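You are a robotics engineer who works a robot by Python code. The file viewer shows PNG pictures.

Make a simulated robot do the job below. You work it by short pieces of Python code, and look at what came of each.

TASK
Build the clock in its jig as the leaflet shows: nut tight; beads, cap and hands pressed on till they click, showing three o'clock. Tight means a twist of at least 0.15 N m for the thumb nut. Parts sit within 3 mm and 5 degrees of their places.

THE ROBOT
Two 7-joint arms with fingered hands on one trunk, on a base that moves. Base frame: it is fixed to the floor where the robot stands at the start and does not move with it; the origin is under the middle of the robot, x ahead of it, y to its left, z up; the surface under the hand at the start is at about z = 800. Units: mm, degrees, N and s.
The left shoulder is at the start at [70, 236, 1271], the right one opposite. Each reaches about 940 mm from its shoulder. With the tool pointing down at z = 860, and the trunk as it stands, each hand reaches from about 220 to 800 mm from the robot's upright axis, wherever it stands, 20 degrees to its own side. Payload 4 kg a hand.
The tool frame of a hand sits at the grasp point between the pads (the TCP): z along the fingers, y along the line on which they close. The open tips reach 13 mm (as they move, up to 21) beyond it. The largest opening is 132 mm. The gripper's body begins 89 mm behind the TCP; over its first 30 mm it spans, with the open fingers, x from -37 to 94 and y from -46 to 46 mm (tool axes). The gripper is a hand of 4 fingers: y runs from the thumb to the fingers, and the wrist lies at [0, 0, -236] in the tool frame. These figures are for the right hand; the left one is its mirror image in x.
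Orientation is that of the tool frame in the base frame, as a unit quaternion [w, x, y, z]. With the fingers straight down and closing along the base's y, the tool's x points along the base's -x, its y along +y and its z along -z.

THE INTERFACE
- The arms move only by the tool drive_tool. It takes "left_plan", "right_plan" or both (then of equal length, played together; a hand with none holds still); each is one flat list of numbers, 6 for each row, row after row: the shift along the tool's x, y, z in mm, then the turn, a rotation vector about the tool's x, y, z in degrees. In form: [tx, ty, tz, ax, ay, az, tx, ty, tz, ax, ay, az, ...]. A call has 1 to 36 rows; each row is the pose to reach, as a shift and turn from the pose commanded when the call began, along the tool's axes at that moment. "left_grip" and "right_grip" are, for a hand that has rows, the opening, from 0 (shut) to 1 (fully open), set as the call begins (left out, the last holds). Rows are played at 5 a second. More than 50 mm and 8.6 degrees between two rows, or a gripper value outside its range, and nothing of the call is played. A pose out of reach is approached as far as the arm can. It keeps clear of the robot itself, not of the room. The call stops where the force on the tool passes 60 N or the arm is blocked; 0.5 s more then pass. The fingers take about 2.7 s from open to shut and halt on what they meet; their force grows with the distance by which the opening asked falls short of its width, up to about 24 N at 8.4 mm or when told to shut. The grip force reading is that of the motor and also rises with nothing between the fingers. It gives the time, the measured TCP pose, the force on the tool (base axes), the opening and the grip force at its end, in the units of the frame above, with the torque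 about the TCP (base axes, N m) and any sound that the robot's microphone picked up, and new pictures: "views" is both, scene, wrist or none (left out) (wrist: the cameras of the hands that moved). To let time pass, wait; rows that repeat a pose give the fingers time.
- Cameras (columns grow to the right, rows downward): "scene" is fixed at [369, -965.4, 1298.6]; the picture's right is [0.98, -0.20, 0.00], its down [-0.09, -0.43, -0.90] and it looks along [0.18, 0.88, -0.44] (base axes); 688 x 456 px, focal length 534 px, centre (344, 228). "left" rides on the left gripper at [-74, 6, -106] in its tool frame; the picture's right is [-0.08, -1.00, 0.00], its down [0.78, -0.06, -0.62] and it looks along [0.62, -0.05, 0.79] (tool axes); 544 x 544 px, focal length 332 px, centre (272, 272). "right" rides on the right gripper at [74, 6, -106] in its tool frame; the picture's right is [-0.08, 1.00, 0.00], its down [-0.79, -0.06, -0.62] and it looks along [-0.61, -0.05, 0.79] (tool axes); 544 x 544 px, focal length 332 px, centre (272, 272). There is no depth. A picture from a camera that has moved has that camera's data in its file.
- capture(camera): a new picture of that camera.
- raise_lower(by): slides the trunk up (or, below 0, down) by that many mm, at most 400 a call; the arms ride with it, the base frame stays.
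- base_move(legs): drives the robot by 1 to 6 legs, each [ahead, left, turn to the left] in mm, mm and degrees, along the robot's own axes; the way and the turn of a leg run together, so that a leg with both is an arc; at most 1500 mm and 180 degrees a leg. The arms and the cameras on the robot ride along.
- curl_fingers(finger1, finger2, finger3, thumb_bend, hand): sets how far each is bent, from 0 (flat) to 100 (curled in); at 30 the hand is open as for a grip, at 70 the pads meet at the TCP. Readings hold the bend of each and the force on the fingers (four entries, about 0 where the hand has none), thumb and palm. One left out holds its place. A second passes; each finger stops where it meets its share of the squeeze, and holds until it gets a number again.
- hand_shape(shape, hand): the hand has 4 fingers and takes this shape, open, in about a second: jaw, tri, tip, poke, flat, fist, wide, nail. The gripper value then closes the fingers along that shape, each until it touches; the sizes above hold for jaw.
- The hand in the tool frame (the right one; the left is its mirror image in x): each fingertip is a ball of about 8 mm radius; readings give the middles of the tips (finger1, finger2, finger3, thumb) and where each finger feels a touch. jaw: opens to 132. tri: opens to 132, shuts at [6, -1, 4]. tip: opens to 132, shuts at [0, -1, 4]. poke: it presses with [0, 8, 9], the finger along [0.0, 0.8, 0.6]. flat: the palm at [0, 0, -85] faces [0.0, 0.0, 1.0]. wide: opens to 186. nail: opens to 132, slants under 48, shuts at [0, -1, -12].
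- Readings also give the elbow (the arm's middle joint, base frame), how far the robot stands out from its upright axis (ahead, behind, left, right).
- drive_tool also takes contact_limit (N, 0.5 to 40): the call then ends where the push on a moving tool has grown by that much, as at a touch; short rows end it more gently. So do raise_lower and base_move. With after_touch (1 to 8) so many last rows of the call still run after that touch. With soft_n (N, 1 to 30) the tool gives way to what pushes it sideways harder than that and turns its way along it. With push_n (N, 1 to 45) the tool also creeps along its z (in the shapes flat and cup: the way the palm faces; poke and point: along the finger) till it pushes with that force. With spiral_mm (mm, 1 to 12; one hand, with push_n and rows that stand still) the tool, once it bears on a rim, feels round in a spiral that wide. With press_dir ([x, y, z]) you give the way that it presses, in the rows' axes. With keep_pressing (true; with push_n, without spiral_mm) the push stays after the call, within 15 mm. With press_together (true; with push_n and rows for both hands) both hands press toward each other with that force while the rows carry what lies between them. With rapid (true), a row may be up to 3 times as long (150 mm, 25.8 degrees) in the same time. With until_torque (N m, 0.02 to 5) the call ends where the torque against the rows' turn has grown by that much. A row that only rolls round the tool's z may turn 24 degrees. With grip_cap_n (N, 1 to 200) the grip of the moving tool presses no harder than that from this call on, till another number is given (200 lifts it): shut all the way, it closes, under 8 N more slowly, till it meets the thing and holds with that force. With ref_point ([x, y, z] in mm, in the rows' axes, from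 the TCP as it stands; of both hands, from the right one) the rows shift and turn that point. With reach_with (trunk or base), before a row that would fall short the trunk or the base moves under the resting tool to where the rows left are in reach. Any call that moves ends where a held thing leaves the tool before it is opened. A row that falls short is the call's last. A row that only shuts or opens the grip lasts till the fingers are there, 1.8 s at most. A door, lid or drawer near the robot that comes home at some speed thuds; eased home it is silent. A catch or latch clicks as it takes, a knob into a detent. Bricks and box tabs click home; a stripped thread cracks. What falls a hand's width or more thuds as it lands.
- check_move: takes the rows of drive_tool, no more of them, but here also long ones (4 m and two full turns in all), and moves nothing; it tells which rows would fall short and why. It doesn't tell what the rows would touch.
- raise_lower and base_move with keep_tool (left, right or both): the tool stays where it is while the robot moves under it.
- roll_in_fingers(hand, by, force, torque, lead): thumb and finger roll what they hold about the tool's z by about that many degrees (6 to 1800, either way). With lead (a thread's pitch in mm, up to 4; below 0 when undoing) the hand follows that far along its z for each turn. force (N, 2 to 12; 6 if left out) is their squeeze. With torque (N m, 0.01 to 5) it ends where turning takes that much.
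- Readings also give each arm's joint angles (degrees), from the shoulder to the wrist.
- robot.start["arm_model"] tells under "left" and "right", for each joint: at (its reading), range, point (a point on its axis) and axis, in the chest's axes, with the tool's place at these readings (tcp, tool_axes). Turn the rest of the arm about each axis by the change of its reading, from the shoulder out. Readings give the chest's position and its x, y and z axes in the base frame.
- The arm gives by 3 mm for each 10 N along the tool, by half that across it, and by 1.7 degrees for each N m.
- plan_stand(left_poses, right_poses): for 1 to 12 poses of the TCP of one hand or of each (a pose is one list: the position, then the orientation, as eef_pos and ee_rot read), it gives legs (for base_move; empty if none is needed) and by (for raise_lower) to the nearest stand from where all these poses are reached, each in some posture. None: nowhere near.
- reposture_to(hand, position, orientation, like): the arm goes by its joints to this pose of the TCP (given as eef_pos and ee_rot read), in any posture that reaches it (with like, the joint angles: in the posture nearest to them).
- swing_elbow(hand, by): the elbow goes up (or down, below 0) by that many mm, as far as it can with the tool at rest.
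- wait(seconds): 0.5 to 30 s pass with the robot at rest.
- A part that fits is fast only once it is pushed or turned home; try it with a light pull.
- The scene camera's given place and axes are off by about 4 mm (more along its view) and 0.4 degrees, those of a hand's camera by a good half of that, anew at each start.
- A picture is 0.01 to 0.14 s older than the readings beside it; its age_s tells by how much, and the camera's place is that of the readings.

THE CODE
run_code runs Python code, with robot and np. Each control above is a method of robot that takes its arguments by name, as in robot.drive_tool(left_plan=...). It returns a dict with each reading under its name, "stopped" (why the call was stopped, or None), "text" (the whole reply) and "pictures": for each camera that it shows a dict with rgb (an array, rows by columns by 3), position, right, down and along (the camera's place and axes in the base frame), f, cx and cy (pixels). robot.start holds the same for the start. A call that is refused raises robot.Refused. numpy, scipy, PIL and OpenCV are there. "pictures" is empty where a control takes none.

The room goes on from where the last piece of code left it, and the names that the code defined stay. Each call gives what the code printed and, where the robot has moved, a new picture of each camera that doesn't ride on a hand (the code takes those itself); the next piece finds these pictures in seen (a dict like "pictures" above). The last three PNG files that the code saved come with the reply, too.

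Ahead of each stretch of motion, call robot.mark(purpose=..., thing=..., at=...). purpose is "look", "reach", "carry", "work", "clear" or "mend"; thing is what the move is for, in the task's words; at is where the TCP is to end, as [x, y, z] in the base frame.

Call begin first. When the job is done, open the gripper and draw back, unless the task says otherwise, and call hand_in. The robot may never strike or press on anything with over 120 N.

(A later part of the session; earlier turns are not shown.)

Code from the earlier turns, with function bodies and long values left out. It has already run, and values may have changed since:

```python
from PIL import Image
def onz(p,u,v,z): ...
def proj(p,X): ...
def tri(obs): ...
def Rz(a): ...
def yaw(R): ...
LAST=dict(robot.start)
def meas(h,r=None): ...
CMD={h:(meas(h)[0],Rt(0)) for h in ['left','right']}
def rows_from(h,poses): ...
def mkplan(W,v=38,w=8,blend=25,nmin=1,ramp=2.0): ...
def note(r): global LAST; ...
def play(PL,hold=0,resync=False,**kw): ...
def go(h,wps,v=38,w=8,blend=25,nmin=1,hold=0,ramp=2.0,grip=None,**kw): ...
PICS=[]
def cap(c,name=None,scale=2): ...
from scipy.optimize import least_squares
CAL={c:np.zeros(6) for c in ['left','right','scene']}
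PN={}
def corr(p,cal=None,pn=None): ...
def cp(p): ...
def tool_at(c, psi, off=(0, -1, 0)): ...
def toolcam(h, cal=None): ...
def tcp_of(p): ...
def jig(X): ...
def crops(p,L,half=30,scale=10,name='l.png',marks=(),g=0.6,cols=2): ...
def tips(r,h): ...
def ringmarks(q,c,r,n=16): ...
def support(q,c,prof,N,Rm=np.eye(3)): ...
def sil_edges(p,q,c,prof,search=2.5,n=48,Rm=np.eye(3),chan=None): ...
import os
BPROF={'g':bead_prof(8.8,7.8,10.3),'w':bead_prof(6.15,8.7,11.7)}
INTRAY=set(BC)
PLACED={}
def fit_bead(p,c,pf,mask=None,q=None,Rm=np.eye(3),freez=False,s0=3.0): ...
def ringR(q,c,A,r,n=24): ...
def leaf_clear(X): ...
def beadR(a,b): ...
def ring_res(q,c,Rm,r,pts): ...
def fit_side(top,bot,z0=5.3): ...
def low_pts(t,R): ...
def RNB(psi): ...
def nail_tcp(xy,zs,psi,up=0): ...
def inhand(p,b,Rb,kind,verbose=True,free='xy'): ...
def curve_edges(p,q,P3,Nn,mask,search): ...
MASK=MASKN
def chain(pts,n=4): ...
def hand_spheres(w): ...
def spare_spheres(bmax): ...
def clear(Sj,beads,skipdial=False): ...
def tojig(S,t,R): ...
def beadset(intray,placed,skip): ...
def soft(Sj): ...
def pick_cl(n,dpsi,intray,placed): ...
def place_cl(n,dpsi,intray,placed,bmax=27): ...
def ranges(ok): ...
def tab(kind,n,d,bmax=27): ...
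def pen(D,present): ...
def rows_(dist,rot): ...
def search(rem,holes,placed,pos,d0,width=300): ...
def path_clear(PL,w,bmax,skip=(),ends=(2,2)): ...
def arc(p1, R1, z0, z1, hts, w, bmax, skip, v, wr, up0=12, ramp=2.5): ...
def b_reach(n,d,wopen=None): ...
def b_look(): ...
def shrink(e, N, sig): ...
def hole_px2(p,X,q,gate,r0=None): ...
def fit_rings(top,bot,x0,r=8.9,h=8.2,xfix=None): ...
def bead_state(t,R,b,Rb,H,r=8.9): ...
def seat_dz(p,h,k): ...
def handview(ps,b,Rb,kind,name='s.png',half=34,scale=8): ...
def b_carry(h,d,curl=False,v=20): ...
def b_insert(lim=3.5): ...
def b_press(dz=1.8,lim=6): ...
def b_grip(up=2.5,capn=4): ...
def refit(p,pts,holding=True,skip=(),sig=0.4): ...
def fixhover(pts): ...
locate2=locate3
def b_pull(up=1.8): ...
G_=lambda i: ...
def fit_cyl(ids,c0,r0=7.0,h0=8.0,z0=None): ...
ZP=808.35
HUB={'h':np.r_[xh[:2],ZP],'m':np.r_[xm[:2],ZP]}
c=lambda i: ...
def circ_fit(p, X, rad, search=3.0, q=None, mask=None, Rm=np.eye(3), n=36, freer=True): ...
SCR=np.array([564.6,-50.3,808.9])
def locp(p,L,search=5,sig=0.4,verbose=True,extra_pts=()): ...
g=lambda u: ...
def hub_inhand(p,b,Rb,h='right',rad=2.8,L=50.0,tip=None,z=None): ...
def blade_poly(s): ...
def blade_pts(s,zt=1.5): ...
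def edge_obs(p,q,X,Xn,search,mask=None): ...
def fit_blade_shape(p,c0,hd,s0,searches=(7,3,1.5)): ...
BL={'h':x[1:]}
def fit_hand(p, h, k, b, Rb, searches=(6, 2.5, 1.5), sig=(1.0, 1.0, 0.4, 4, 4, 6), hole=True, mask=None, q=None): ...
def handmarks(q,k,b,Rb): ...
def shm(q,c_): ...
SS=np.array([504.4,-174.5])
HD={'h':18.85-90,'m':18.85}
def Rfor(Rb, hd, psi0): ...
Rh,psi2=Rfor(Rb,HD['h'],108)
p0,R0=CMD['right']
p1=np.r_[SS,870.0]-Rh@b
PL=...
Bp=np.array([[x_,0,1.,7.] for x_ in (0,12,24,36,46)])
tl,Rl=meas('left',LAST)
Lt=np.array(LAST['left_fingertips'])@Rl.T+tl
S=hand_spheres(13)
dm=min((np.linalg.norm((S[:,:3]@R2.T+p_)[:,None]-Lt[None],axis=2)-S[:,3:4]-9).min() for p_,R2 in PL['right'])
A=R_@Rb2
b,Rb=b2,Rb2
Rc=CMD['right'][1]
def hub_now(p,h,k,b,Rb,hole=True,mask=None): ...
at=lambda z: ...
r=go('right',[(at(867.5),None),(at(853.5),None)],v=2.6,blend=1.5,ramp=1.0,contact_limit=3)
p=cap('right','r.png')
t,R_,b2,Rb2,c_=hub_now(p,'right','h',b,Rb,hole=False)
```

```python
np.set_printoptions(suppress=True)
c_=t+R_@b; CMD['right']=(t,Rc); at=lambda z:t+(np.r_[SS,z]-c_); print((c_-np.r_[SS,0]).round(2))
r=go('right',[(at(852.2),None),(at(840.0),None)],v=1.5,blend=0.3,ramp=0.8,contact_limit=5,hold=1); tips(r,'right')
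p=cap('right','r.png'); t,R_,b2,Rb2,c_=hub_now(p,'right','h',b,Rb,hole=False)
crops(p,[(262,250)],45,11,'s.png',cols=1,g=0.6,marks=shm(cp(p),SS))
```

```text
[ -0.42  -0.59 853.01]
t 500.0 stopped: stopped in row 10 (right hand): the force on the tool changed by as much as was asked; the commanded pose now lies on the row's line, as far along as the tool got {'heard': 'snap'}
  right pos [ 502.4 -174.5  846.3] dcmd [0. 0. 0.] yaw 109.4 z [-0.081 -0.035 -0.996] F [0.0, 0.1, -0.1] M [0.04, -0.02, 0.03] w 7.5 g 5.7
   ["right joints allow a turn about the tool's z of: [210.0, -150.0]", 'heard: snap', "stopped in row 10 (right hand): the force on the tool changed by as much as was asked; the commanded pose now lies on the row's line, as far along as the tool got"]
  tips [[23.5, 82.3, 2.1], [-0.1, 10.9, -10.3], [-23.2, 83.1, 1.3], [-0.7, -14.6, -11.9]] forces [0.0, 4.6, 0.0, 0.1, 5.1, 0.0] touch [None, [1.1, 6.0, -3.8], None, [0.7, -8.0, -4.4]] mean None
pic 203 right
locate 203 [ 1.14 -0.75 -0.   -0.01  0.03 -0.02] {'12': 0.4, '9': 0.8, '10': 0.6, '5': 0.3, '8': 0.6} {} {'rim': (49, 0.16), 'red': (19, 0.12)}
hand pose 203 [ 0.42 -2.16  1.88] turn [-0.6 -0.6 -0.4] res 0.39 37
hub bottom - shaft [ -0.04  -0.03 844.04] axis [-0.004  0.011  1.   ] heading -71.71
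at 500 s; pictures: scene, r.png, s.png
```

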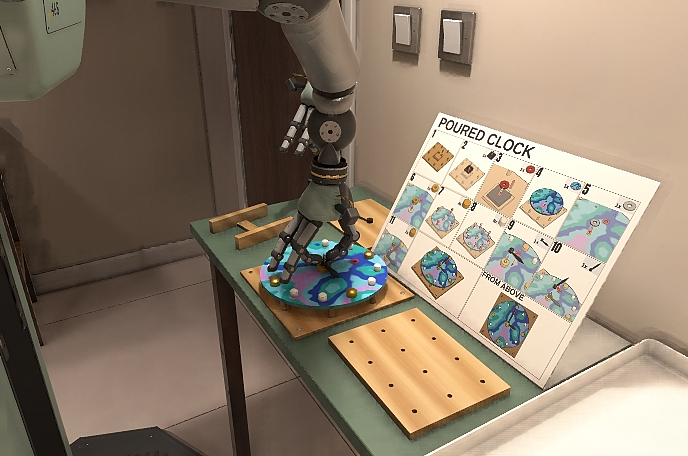

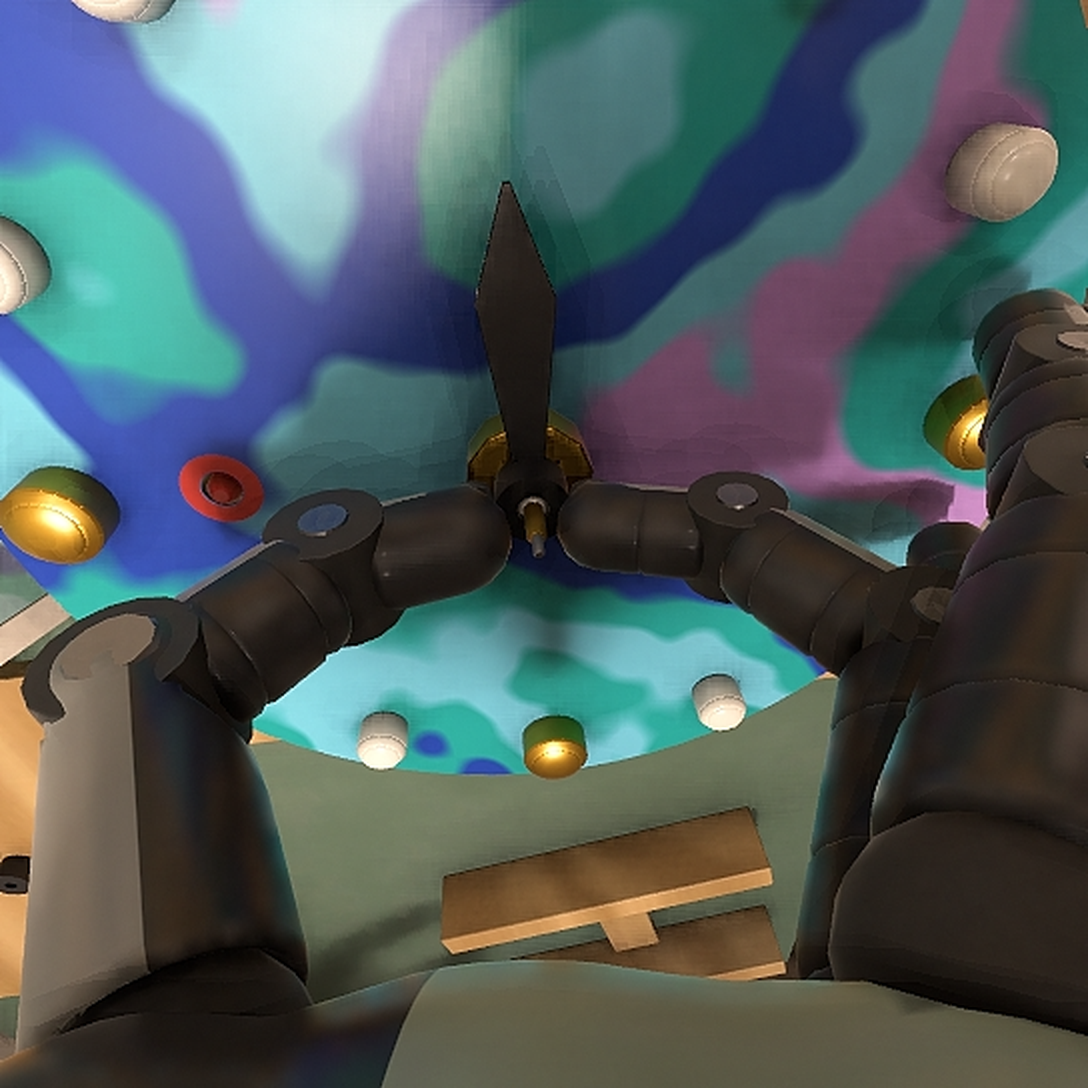

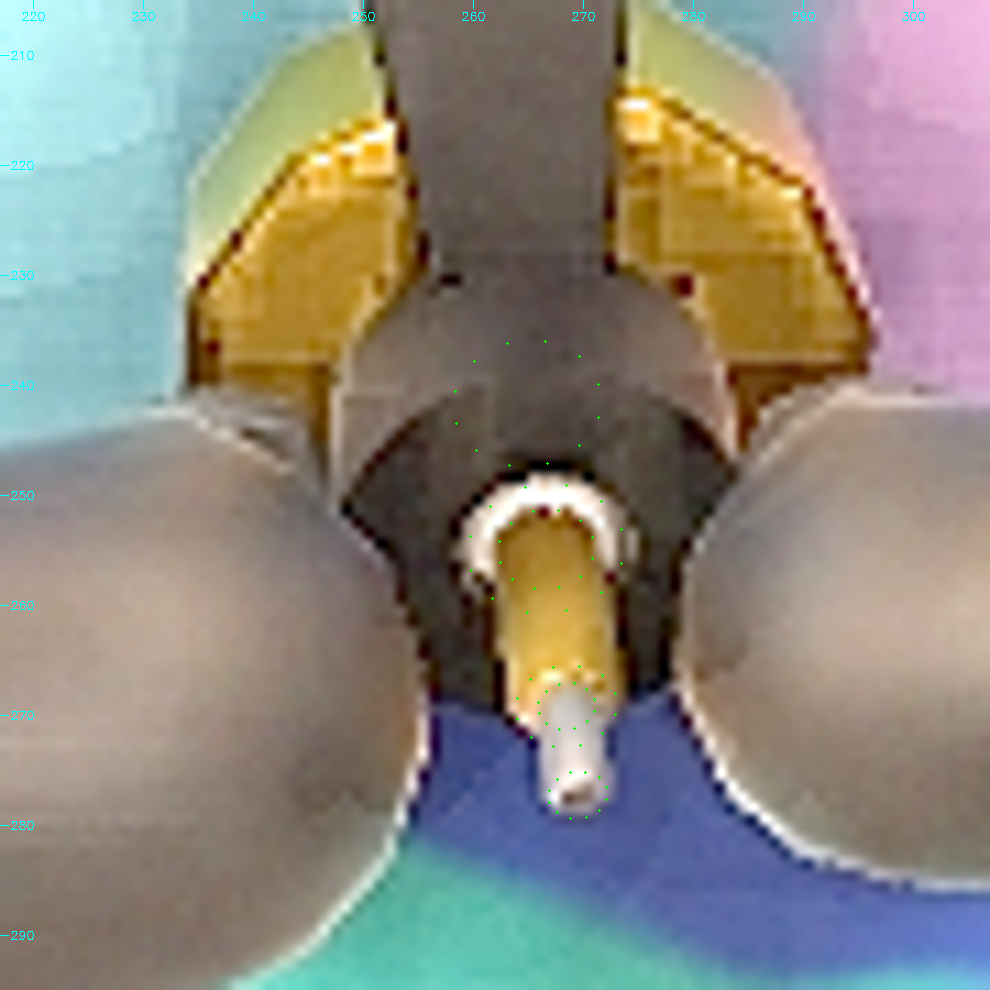

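```python
z0=t[2]; p0=CMD['right'][0]; tgt=np.r_[p0[:2],max(z0+1.8,p0[2]+1.5)]
robot.mark(purpose='work',thing='hour hand',at=list(map(float,tgt)))
r=go('right',[(tgt,None)],v=1.5,ramp=0.1,hold=2); tips(r,'right')
p=cap('right'); t,R_,b2,Rb2,c_=hub_now(p,'right','h',b2,Rb2,hole=False); print('hand rose',t[2]-z0); CMD['right']=(t,Rc)
crops(p,[(262,250)],45,8,'s.png',cols=1,g=0.6,marks=shm(cp(p),SS))
```

```text
t 500.8 stopped: None {}
  right pos [ 502.2 -174.6  846.8] dcmd [-0.2 -0.1 -1.1] yaw 109.4 z [-0.081 -0.035 -0.996] F [-0.5, -0.1, -1.7] M [-0.03, 0.0, -0.01] w 7.1 g 5.2
   ["right joints allow a turn about the tool's z of: [210.0, -150.0]"]
  tips [[23.5, 82.3, 2.1], [-0.1, 10.9, -10.3], [-23.2, 83.1, 1.3], [-0.7, -14.6, -11.9]] forces [0.1, 3.8, 0.1, 0.0, 4.0, 0.0] touch [None, [1.0, 4.5, -3.5], None, [1.2, -9.3, -2.2]] mean [0.25, 0.15, -2.13]
pic 204 right
locate 204 [ 1.05 -0.8   0.04 -0.01  0.01  0.01] {'12': 0.3, '9': 0.7, '10': 1.3, '5': 0.2, '8': 0.9} {} {'rim': (49, 0.18), 'red': (19, 0.12)}
hand pose 204 [ 0.57 -2.29  2.26] turn [-1.8  0.2  0.1] res 0.23 37
hub bottom - shaft [ -0.04  -0.22 844.1 ] axis [0.027 0.017 1.   ] heading -71.66
hand rose 0.4503998491969696
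at 501 s; pictures: scene, s.png
```

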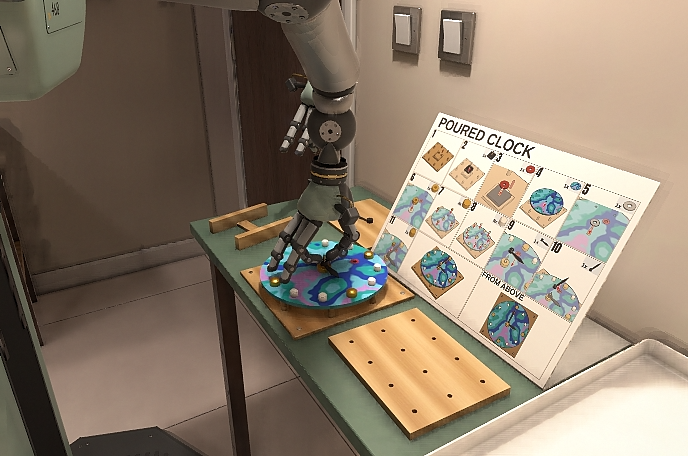

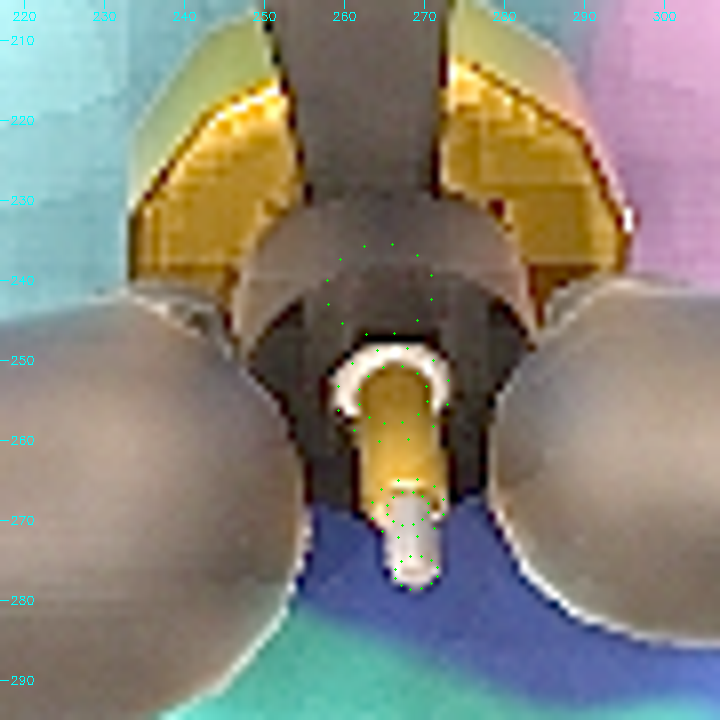

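```python
pl=G_(196); print(PN.get(196))
ims=[]
for i,X,hf,sc in [(196,[620,85,ZP],66,4),(168,[600,90,ZP],44,6),(196,[586,74,ZP+5],22,12),(168,[586,74,ZP+5],22,12)]:
    p_=G_(i); q=cp(p_); crops(p_,[tuple(proj(q,X))],hf,sc,'/tmp/t.png',cols=1,g=0.8); ims.append(np.array(Image.open('/tmp/t.png')))
os.remove('/tmp/t.png'); Image.fromarray(np.vstack([np.hstack(ims[:2]),np.hstack(ims[2:])])).save('s.png')
L=[]
for p_ in PICS:
    if p_['cam'] in ('left','right'):
        q=cp(p_); X=np.array([586,74,815.]); u,v=proj(q,X); dep=(X-q['position'])@q['along']
        if 10<u<534 and 10<v<490 and 40<dep<260: L.append((p_['id'],p_['cam'][0],round(dep),round(u),round(v)))
print(L)
```

```text
None
[(5, 'l', 245, 242, 339), (7, 'l', 211, 318, 413), (8, 'l', 208, 318, 412), (10, 'l', 209, 319, 413), (11, 'l', 210, 318, 411), (19, 'l', 204, 363, 98), (20, 'l', 203, 366, 96), (41, 'r', 245, 11, 353), (45, 'r', 245, 12, 341), (131, 'r', 255, 246, 452), (132, 'r', 255, 246, 452), (162, 'r', 222, 467, 346), (163, 'r', 213, 478, 355), (164, 'r', 214, 476, 353)]
at 501 s; pictures: s.png
```

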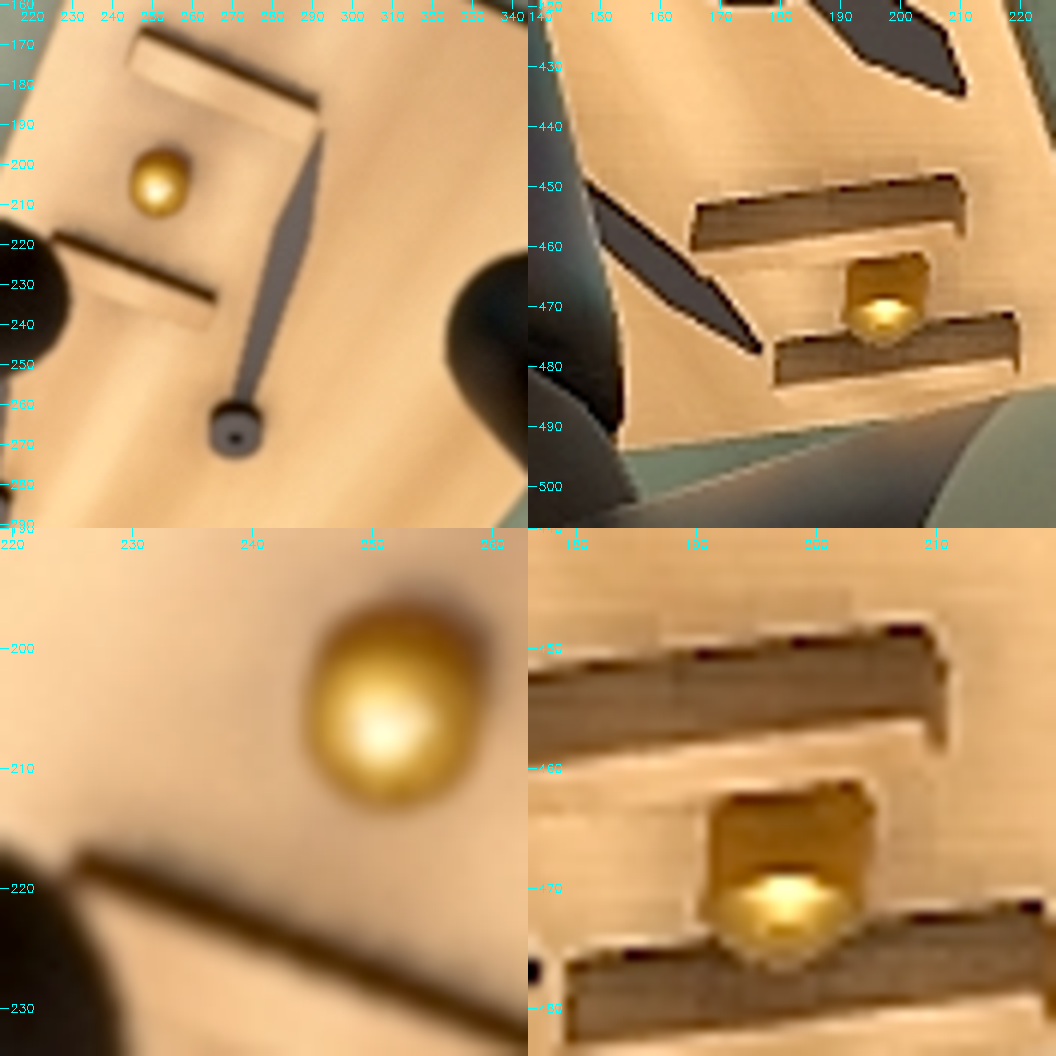

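```python
p_=G_(196); PN[196]=np.zeros(6); q=cp(p_); print(proj(q,HUB['m']+[0,0,8]),proj(q,[614.8,-10.3,ZP+8]))
f=lambda x:np.r_[(proj(corr(p_,None,x),HUB['m']+[0,0,8])-[270.7,268.6])/0.3,(proj(corr(p_,None,x),[614.8,-10.3,ZP+8])-[207.6,287.7])/0.3,x/np.array([.8,.8,.7,.08,.08,.12])]
so=least_squares(f,np.zeros(6)); PN[196]=so.x; print(so.x.round(2),so.fun.round(1))
print('cap',tri([(c(196),251.6,205.0),(c(168),197.3,468.0)]))
print('tip',tri([(c(196),292.8,190.5),(c(168),177,477.8)]), onz(c(196),292.8,190.5,ZP+1.5).round(1))
for nm,a,b_ in [('rail near, far end',(265.5,236),(165.3,461)),('rail2 far end',(291,187.5),(179,483)),('rail2 near end',(247,169.5),(219.6,478))]: print(nm,[jig(onz(c(196),*a,z)).round(1) for z in (816,)],[jig(onz(c(168),*b_,z)).round(1) for z in (816,)])
```

```text
[271.15823833 266.23541213] [207.74399672 285.90772861]
[ 0.25 -1.5  -0.18  0.08  0.01 -0.02] [ 0.5 -1.1 -0.4  0.5  0.3 -1.9 -0.3  1.   0.1 -0.1]
cap (array([586. ,  87. , 813.3]), [0.3, 0.3])
tip (array([602.5, 119.1, 809.8]), [0.4, 0.4]) [602.9 119.1 809.8]
rail near, far end [array([185. , 200.1, 816. ])] [array([184.5, 193.6, 816. ])]
rail2 far end [array([184.4, 250.4, 816. ])] [array([184. , 243.1, 816. ])]
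rail2 near end [array([146.9, 248.9, 816. ])] [array([143.8, 242.3, 816. ])]
at 501 s; pictures: none, as the robot has not moved
```

```python
cprof=lambda r_,h_,d_:[(r_,0),(r_,h_),(r_*0.82,h_+d_*0.5),(r_*0.5,h_+d_*0.85),(0.01,h_+d_)]
x=np.array([586,87,6.0,9.0,3.0])
for sr_ in (2.5,1.5,1.2):
    D=[(c(i),*sil_edges(G_(i),c(i),[x[0],x[1],ZP],cprof(*x[2:]),sr_,48)) for i in (196,168)]
    so=least_squares(lambda y:np.concatenate([support(q,[y[0],y[1],ZP],cprof(*y[2:]),N)[0]-s for q,N,s in D]+[[(y[4]-3)*0.3]]),x,loss='cauchy',f_scale=0.3); x=so.x
print(x.round(2),np.median(np.abs(so.fun))); CAP=np.r_[x[:2],ZP]; BPROF['c']=cprof(*x[2:])
xm_=fit_blade_shape(G_(196),HUB['m'],120.85,np.array([2.3,53,4.3,78.3,0.6]),(3,2,1.5))
for i in (197,198,200): fit_blade_shape(G_(i),HUB['m'],120.85,xm_[1:],(4,2,1.5))
BL['m']=xm_[1:]
psiL=120.9; RL=RNB(psiL); pL=nail_tcp(HUB['m'],ZP,psiL,16)
CMD['left']=(tcp_of(G_(196))[0],CMD['left'][1]); print(CMD['left'][0],LAST['left_eef_pos'],yaw(CMD['left'][1]))
pR=np.array([543.0,-383,920]); p0,R0=CMD['right']
PL=mkplan({'right':[(p0+[0,0,45],None),(pR,R0)],'left':[(pL+[0,0,35],RL),(pL,RL)]},v=24,w=7,blend=18,ramp=3.0)
print(len(PL['right']),path_clear(PL,26,0,()))
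for a,b_ in zip(PL['right'],PL['left']): print(a[0].round(0),b_[0].round(0),round(yaw(b_[1])))
print(robot.check_move(right_plan=rows_from('right',PL['right']),left_plan=rows_from('left',PL['left']))['text'])
pm=np.r_[SS,853]; print(robot.check_move(left_plan=rows_from('left',[(pL,RL),(pL-[0,0,16],RL),(pL+[0,0,50],RL)]))['text'])
```

```text
[585.48  86.69   5.16   9.74   1.45] 0.30097940527782896
196 [120.54   2.88  52.47   4.27  77.69   0.6 ] 0.03 37
197 [121.68   3.39  52.32   4.78  77.69   0.6 ] 0.19 14
198 [121.36   3.55  52.4    4.82  77.69   0.6 ] 0.21 14
200 [122.42   3.45  21.14   3.8   77.74   3.56] 0.17 22
[560.35371854 141.70934153 959.17071652] [560.8, 141.1, 959.5] 130.0
14 (24.8, 'nut', 2)
[ 502. -175.  850.] [562. 140. 957.] 130
[ 502. -175.  862.] [566. 135. 952.] 129
[ 502. -176.  881.] [574. 127. 942.] 129
[ 506. -193.  894.] [582. 117. 931.] 128
[ 510. -215.  897.] [591. 107. 920.] 127
[ 514. -237.  900.] [600.  97. 909.] 126
[ 519. -260.  903.] [609.  87. 898.] 125
[ 523. -282.  906.] [618.  77. 886.] 124
[ 528. -305.  909.] [626.  66. 875.] 123
[ 532. -327.  912.] [635.  57. 864.] 121
[ 536. -349.  915.] [640.  51. 848.] 121
[ 540. -368.  918.] [640.  50. 834.] 121
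[ 542. -379.  919.] [640.  50. 825.] 121
[ 543. -383.  920.] [640.  50. 822.] 121
every row is in reach
left fingertips at the last pose, as now bent (base frame): [[544.0, 18.0, 840.0], [617.0, 35.0, 820.0], [565.0, -23.0, 843.0], [664.0, 62.0, 818.0]]
right fingertips at the last pose, as now bent (base frame): [[474.0, -430.0, 928.0], [534.0, -385.0, 935.0], [458.0, -387.0, 929.0], [559.0, -376.0, 933.0]]
every row is in reach
left fingertips at the last pose, as now bent (base frame): [[544.0, 18.0, 890.0], [617.0, 35.0, 870.0], [565.0, -23.0, 893.0], [664.0, 62.0, 868.0]]
at 501 s; pictures: scene
```

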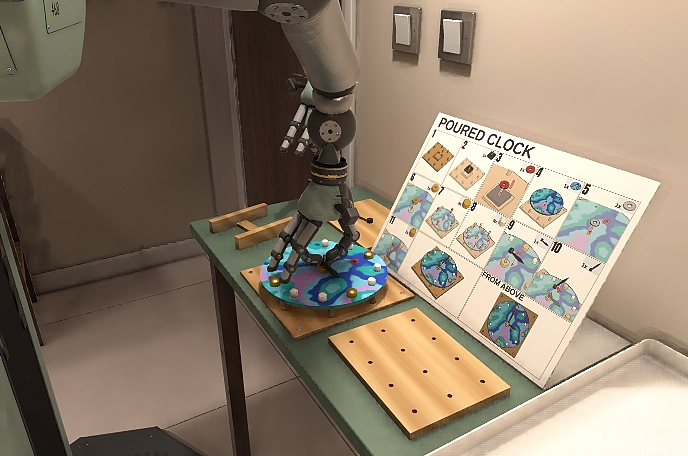

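```python
robot.mark(purpose='reach',thing='minute hand',at=list(map(float,nail_tcp(HUB['m'],ZP,psiL,3.6))))
r=note(robot.hand_shape(shape='nail',hand='left')); tips(r,'left')
PL=mkplan({'right':[(p0+[0,0,45],None),(pR,R0)],'left':[(pL+[0,0,35],RL),(pL,RL)]},v=24,w=7,blend=18,ramp=3.0,nmin=16)
PL={h:[CMD[h]]+PL[h] for h in PL}
r=play(PL,right_grip=26/132,left_grip=24/132); tips(r,'left')
pr=cap('right','r.png'); p=cap('left','l.png'); print(tcp_of(p)[0]-pL)
```

```text
tips [[-23.0, 98.7, -9.0], [-0.4, 73.3, 5.4], [22.8, 101.8, -12.1], [0.0, -71.5, 5.0]] forces [0.1, 0.0, 0.0, 0.0, 0.1, 0.1] touch None mean None
t 508.3 stopped: None {}
  right pos [ 545.6 -382.4  922.9] dcmd [2.6 0.6 2.9] yaw 109.3 z [-0.079 -0.035 -0.996] F [0.0, -0.2, 1.0] M [0.03, -0.03, 0.02] w 25.6 g 0.1
  left pos [640.1  47.7 823.5] dcmd [-0.4 -2.6  1.2] yaw 120.5 z [-0.069 -0.036 -0.997] F [0.7, 0.8, -0.6] M [-0.02, 0.02, 0.03] w 23.8 g 0.1
   ["left joints allow a turn about the tool's z of: [180.0, -210.0]", "right joints allow a turn about the tool's z of: [230.0, -120.0]"]
  tips [[-22.6, 102.5, -11.9], [0.2, 19.4, -11.5], [23.2, 103.0, -12.4], [-0.6, -22.0, -12.2]] forces [0.0, 0.0, 0.0, 0.1, 0.0, 0.1] touch None mean None
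pic 205 right
pic 206 left
[-0.14236    -2.77546946  1.5728533 ]
at 508 s; pictures: scene, r.png, l.png
```

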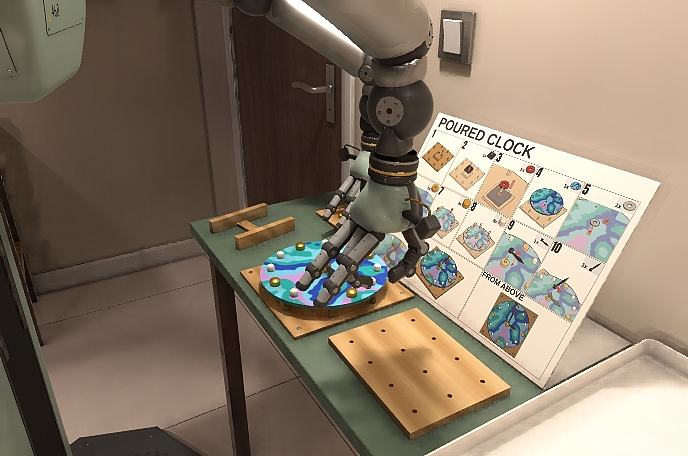

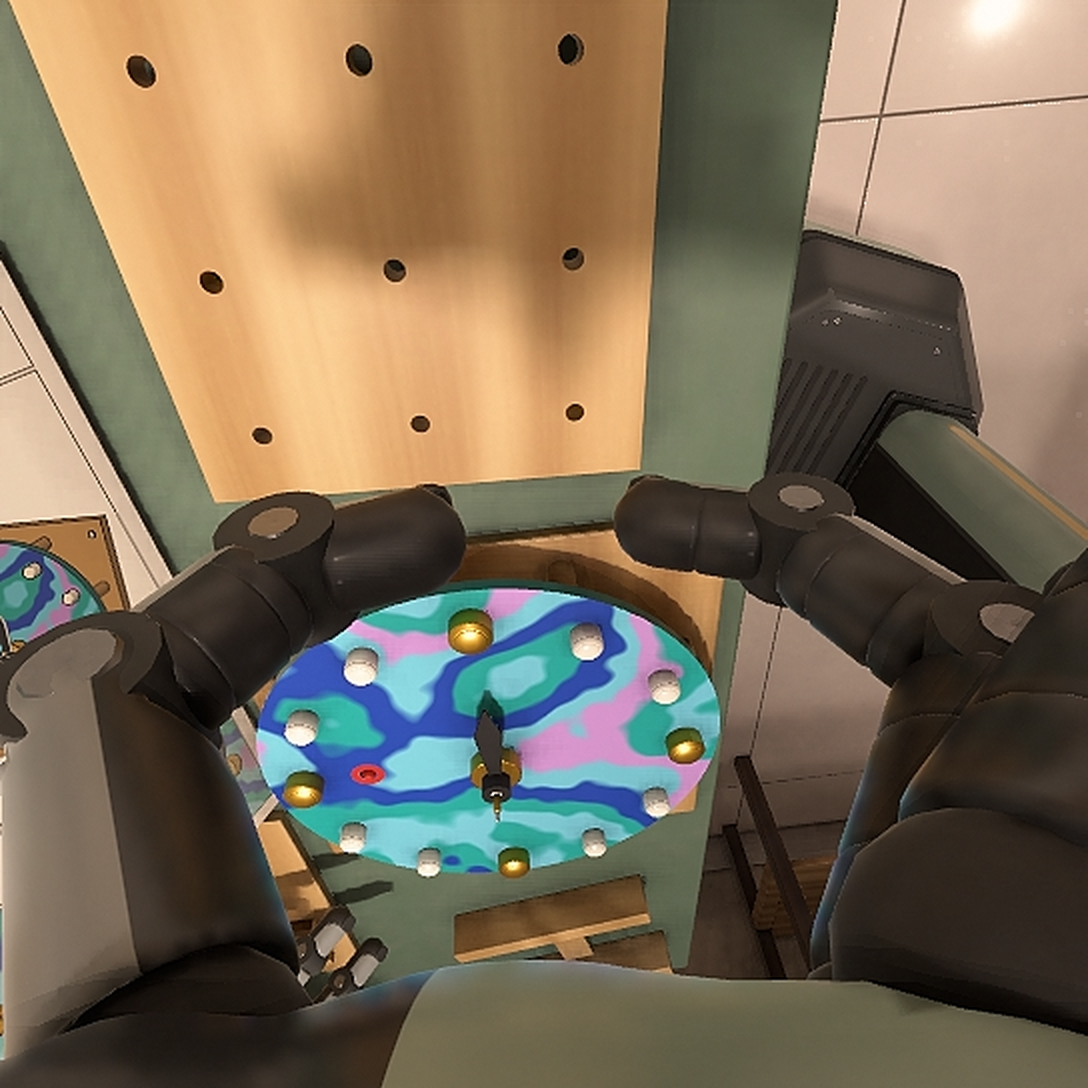

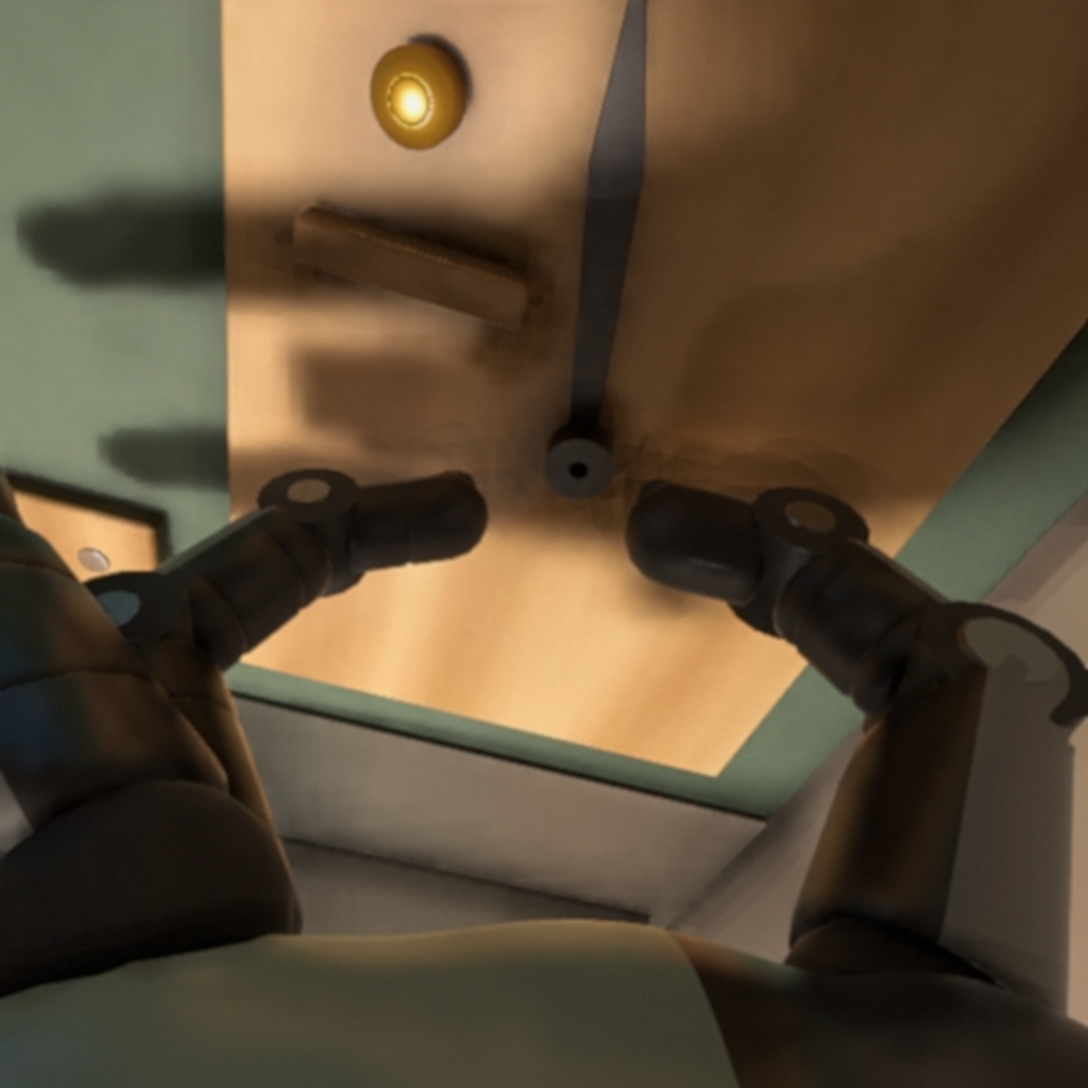

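```python
p=G_(206); PN[206]=np.zeros(6); q=cp(p)
print(proj(q,HUB['m']+[0,0,8]),proj(q,SCR),proj(q,CAP+[0,0,6]))
print(circ_fit(p,HUB['m']+[0,0,8],2.0,5),circ_fit(p,HUB['m']+[0,0,8],6.85,5),circ_fit(p,SCR,3.9,5))
cc,e,m=fit_bead(p,CAP,BPROF['c'],np.zeros((544,544),np.uint8),s0=6); print(cc,e,m)
ql=toolcam('left'); qr=toolcam('right')
def tipmarks(q,T):
    out=[]
    for X in T:
        X=np.array(X,float); d=X-q['position']; d/=np.linalg.norm(d); a=np.cross(d,[0,1,0]); a/=np.linalg.norm(a); A=np.c_[a,np.cross(d,a),d]; out+=ringR(q,X,A,7.7,36)
    return out
crops(p,[(275,250)],64,8,'/tmp/t.png',cols=1,g=0.6,marks=tipmarks(ql,[[0,19.0,-11.2],[0,-22.4,-12.6]])+ringmarks(q,HUB['m']+[0,0,8],6.85,24)); i1=np.array(Image.open('/tmp/t.png'))
crops(G_(198),[(269,250)],64,8,'/tmp/t.png',cols=1,g=0.6,marks=tipmarks(qr,[[0,19.0,-11.2],[0,-22.4,-12.6]])); i2=np.array(Image.open('/tmp/t.png')); os.remove('/tmp/t.png')
Image.fromarray(np.hstack([i1,i2[:, ::-1]])).save('s.png'); print(G_(198).get('tips'),CAL)
```

```text
[288.79275839 230.63367744] [ 47.7646538  278.82921282] [204.1658455   43.71414334]
(array([289.22223236, 235.1833867 ]), 1.77, 0.08, array([644.30698369,  50.20556027, 816.35      ])) (array([289.28716108, 234.94055515]), 7.05, 0.19, array([644.2592388 ,  50.31315107, 816.35      ])) (array([ 48.09633424, 280.90545045]), 4.58, 0.09, array([565.05164708, -51.70078227, 808.9       ]))
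[586.16276472  86.67000682 808.35      ] 0.32 33
[[23.4, 103.3, -12.4], [0.5, 20.4, -10.2], [-22.7, 101.5, -11.8], [0.3, -21.9, -11.5]] {'left': array([-1.49932256,  2.55153049,  0.08714947, -0.41324523, -0.10106393,
        0.05053516]), 'right': array([ 0.22708777,  2.43766852,  2.62027355, -0.08220681,  0.12518583,
       -0.09831549]), 'scene': array([ 4.98507154, -0.74352551,  0.34102286,  0.25791994,  0.0873141 ,
       -0.01932136])}
at 508 s; pictures: none, as the robot has not moved
```

```python
Image.fromarray(np.ascontiguousarray(np.hstack([i1,i2[:, ::-1]]))).resize((1600,800)).save('l.png'); print(i1.shape,i2.shape,os.getcwd())
```

```text
(1024, 1024, 3) (1024, 1024, 3) /workdir/runs/start0
at 508 s; pictures: l.png
```

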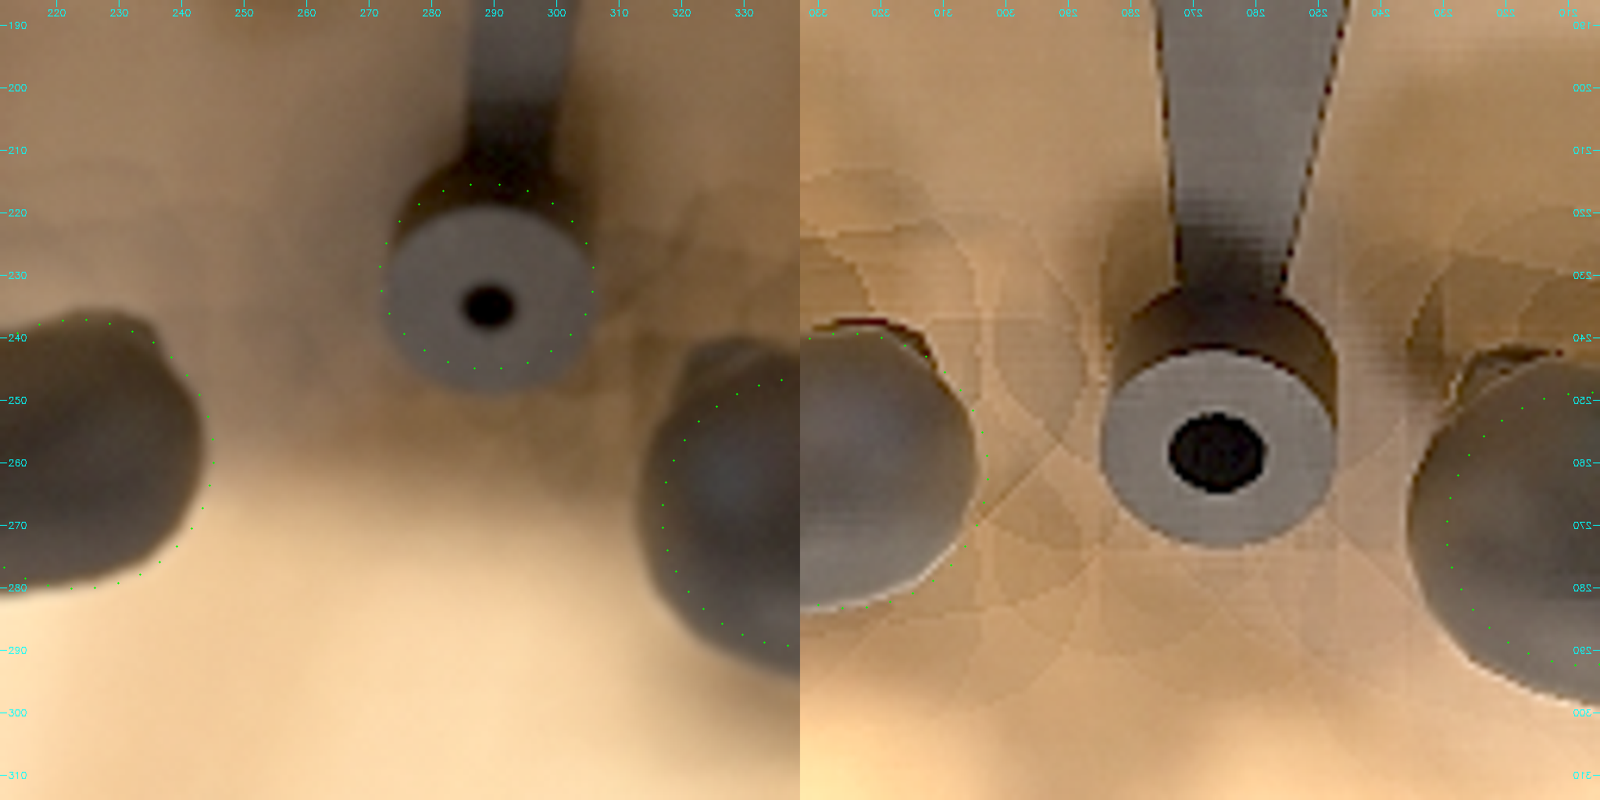

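```python
def locL(p,hub=True,search=5):
    PN[p['id']]=np.zeros(6); Z=np.zeros((544,544),np.uint8)
    for sr_ in (search,2):
        q=cp(p); pts=[]
        if hub: pts.append((HUB['m']+[0,0,8],circ_fit(p,HUB['m']+[0,0,8],1.85,sr_)[0],0.4))
        u,v=proj(q,SCR)
        if 12<u<532 and MASK[True][int(v),543-int(u)]==0:
            uv,rr,e,_=circ_fit(p,SCR,4.2,sr_)
            if e<0.3: pts.append((SCR,uv,0.7))
        u,v=proj(q,CAP+[0,0,6])
        if 24<v<520: cc,e,m=fit_bead(p,CAP,BPROF['c'],Z,s0=sr_+1); pts.append((CAP+[0,0,6],proj(q,cc+[0,0,6]),1.2))
        f=lambda x:np.concatenate([(proj(corr(p,None,x),X)-np.array(uv))/sg for X,uv,sg in pts]+[x/np.array([.8,.8,.7,.08,.08,.12])])
        so=least_squares(f,PN[p['id']],loss='soft_l1',f_scale=1.5); PN[p['id']]=so.x
    print('locL',p['id'],so.x.round(2),so.fun[:-6].round(1)); return tcp_of(p)
t,R_=locL(p); OFFL=np.array([0,-2.9,-3.0]); gL=lambda X,psi,u:tool_at([X[0],X[1],ZP+0.7+u],RNB(psi),OFFL)
print(t,(gL(HUB['m'],psiL,16)-t).round(2))
x=fit_blade_shape(p,HUB['m'],120.85,BL['m'],(4,2,1.5))
```

```text
locL 206 [-0.19 -1.68  0.3   0.02  0.01 -0.05] [ 0.3 -0.7 -0.8  0.9]
[639.40472485  48.38867261 822.55980734] [ 0.81  1.81 -0.27]
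206 [120.57   3.13  53.61   4.44  77.8    0.49] 0.06 32
at 508 s; pictures: none, as the robot has not moved
```

```python
psiL=120.7; RL=RNB(psiL); CMD['left']=(t,CMD['left'][1]); UPM=3.6
r=go('left',[(gL(HUB['m'],psiL,11),RL),(gL(HUB['m'],psiL,UPM),RL)],v=4.0,blend=3,contact_limit=3)
p=cap('left','l.png'); t,R_=locL(p); e=gL(HUB['m'],psiL,UPM)-t; print('offset',e.round(2),r['left_finger forces'],'hub in tool',(R_.T@(HUB['m']-t)).round(2))
```

```text
t 509.8 stopped: None {}
  left pos [641.6  50.3 809.9] dcmd [1.4 0.1 0. ] yaw 120.5 z [-0.07  -0.038 -0.997] F [-0.4, -1.0, -0.3] M [0.02, 0.0, 0.01] w 23.8 g 0.1
   ["left joints allow a turn about the tool's z of: [170.0, -220.0]"]
pic 207 left
locL 207 [-0.6  -0.69 -0.18  0.02 -0.01 -0.02] [ 0.1 -0.2 -0.5  0. ]
offset [ 0.11 -0.02  0.27] [0.0, 0.0, 0.0, 0.0, 0.0, 0.1] hub in tool [ 0.07 -3.3   1.  ]
at 510 s; pictures: scene, l.png
```

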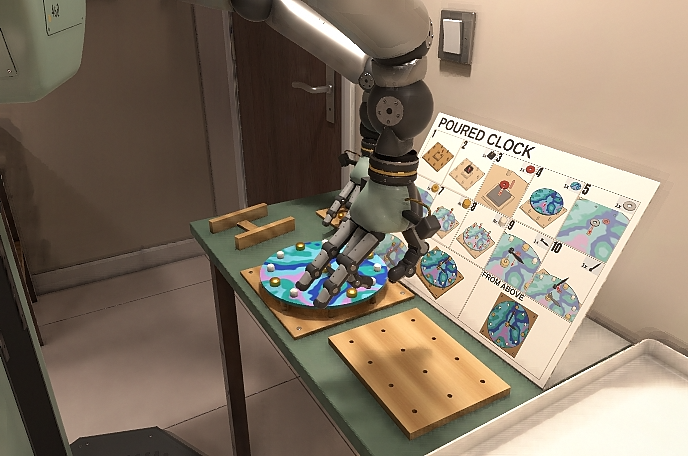

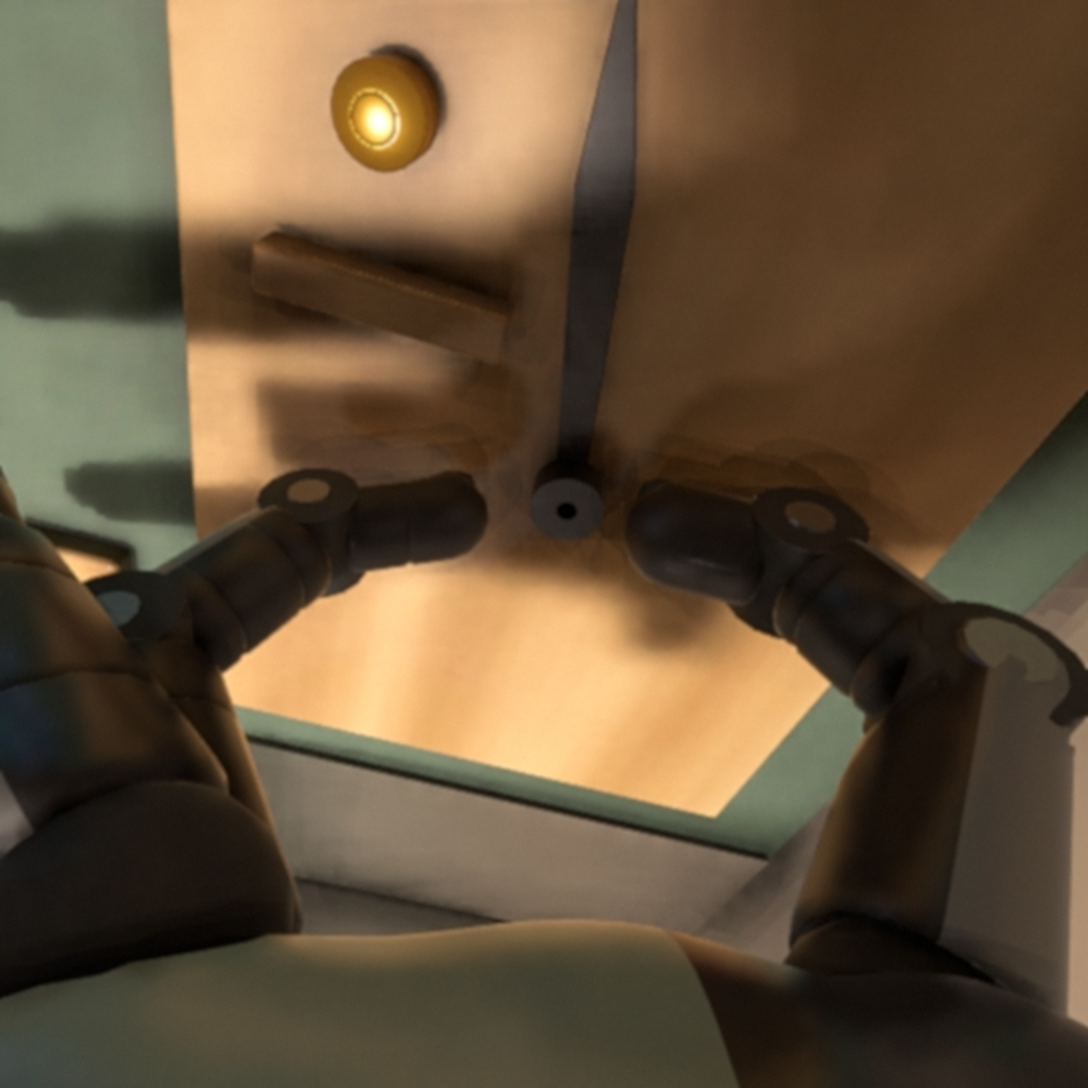

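```python
CMD['left']=(t,RL)
r=go('left',[(gL(HUB['m'],psiL,3.8),None)],v=3,ramp=0.1,hold=6,grip=0.0,grip_cap_n=5); tips(r,'left')
if r['left_finger forces'][1]<2.7: r=play({'left':[CMD['left']]*3}); tips(r,'left')
p=cap('left','l.png'); t,R_=locL(p,hub=False); b0=R_.T@(HUB['m']-t); print('hub expected in tool',b0.round(2))
BL['m']=np.array([3.1,53.3,4.5,77.8,0.55]); BPROF['m']=[(6.9,0),(6.9,8.0),(0.01,8.0)]
b,Rb=fit_hand(p,'left','m',np.array([0,-2.9,b0[2]]),R_.T@Rz(120.7)); A=R_@Rb; print('axis',A[:,2].round(3),'heading',np.degrees(np.arctan2(A[1,0],A[0,0])).round(2))
crops(p,[(285,150)],140,4,'s.png',cols=1,g=0.6,marks=handmarks(toolcam('left'),'m',b,Rb))
```

```text
t 512.8 stopped: None {}
  left pos [641.4  49.1 812. ] dcmd [ 1.2 -1.1  1.9] yaw 120.5 z [-0.069 -0.036 -0.997] F [0.1, 0.3, 0.2] M [0.03, -0.01, 0.03] w 6.8 g 5.6
   ["left joints allow a turn about the tool's z of: [170.0, -220.0]"]
  tips [[-22.6, 86.2, 0.7], [-0.1, 9.7, -10.8], [23.3, 86.6, 0.0], [-0.2, -15.1, -12.8]] forces [0.0, 4.8, 0.0, 0.0, 4.8, 0.0] touch [None, [0.2, 4.4, -3.8], None, [0.5, -9.3, -3.6]] mean [0.25, 0.13, 1.16]
pic 208 left
locL 208 [-0.88  0.2  -0.03 -0.   -0.01 -0.02] [-0.4  0.1]
hub expected in tool [-1.4  -4.45  2.29]
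hand pose 208 [ 0.47 -3.03  2.11] turn [-1.8 -0.1 -1.5] res 0.45 32
axis [-0.026 -0.017  1.   ] heading 119.22
at 513 s; pictures: scene, l.png, s.png
```

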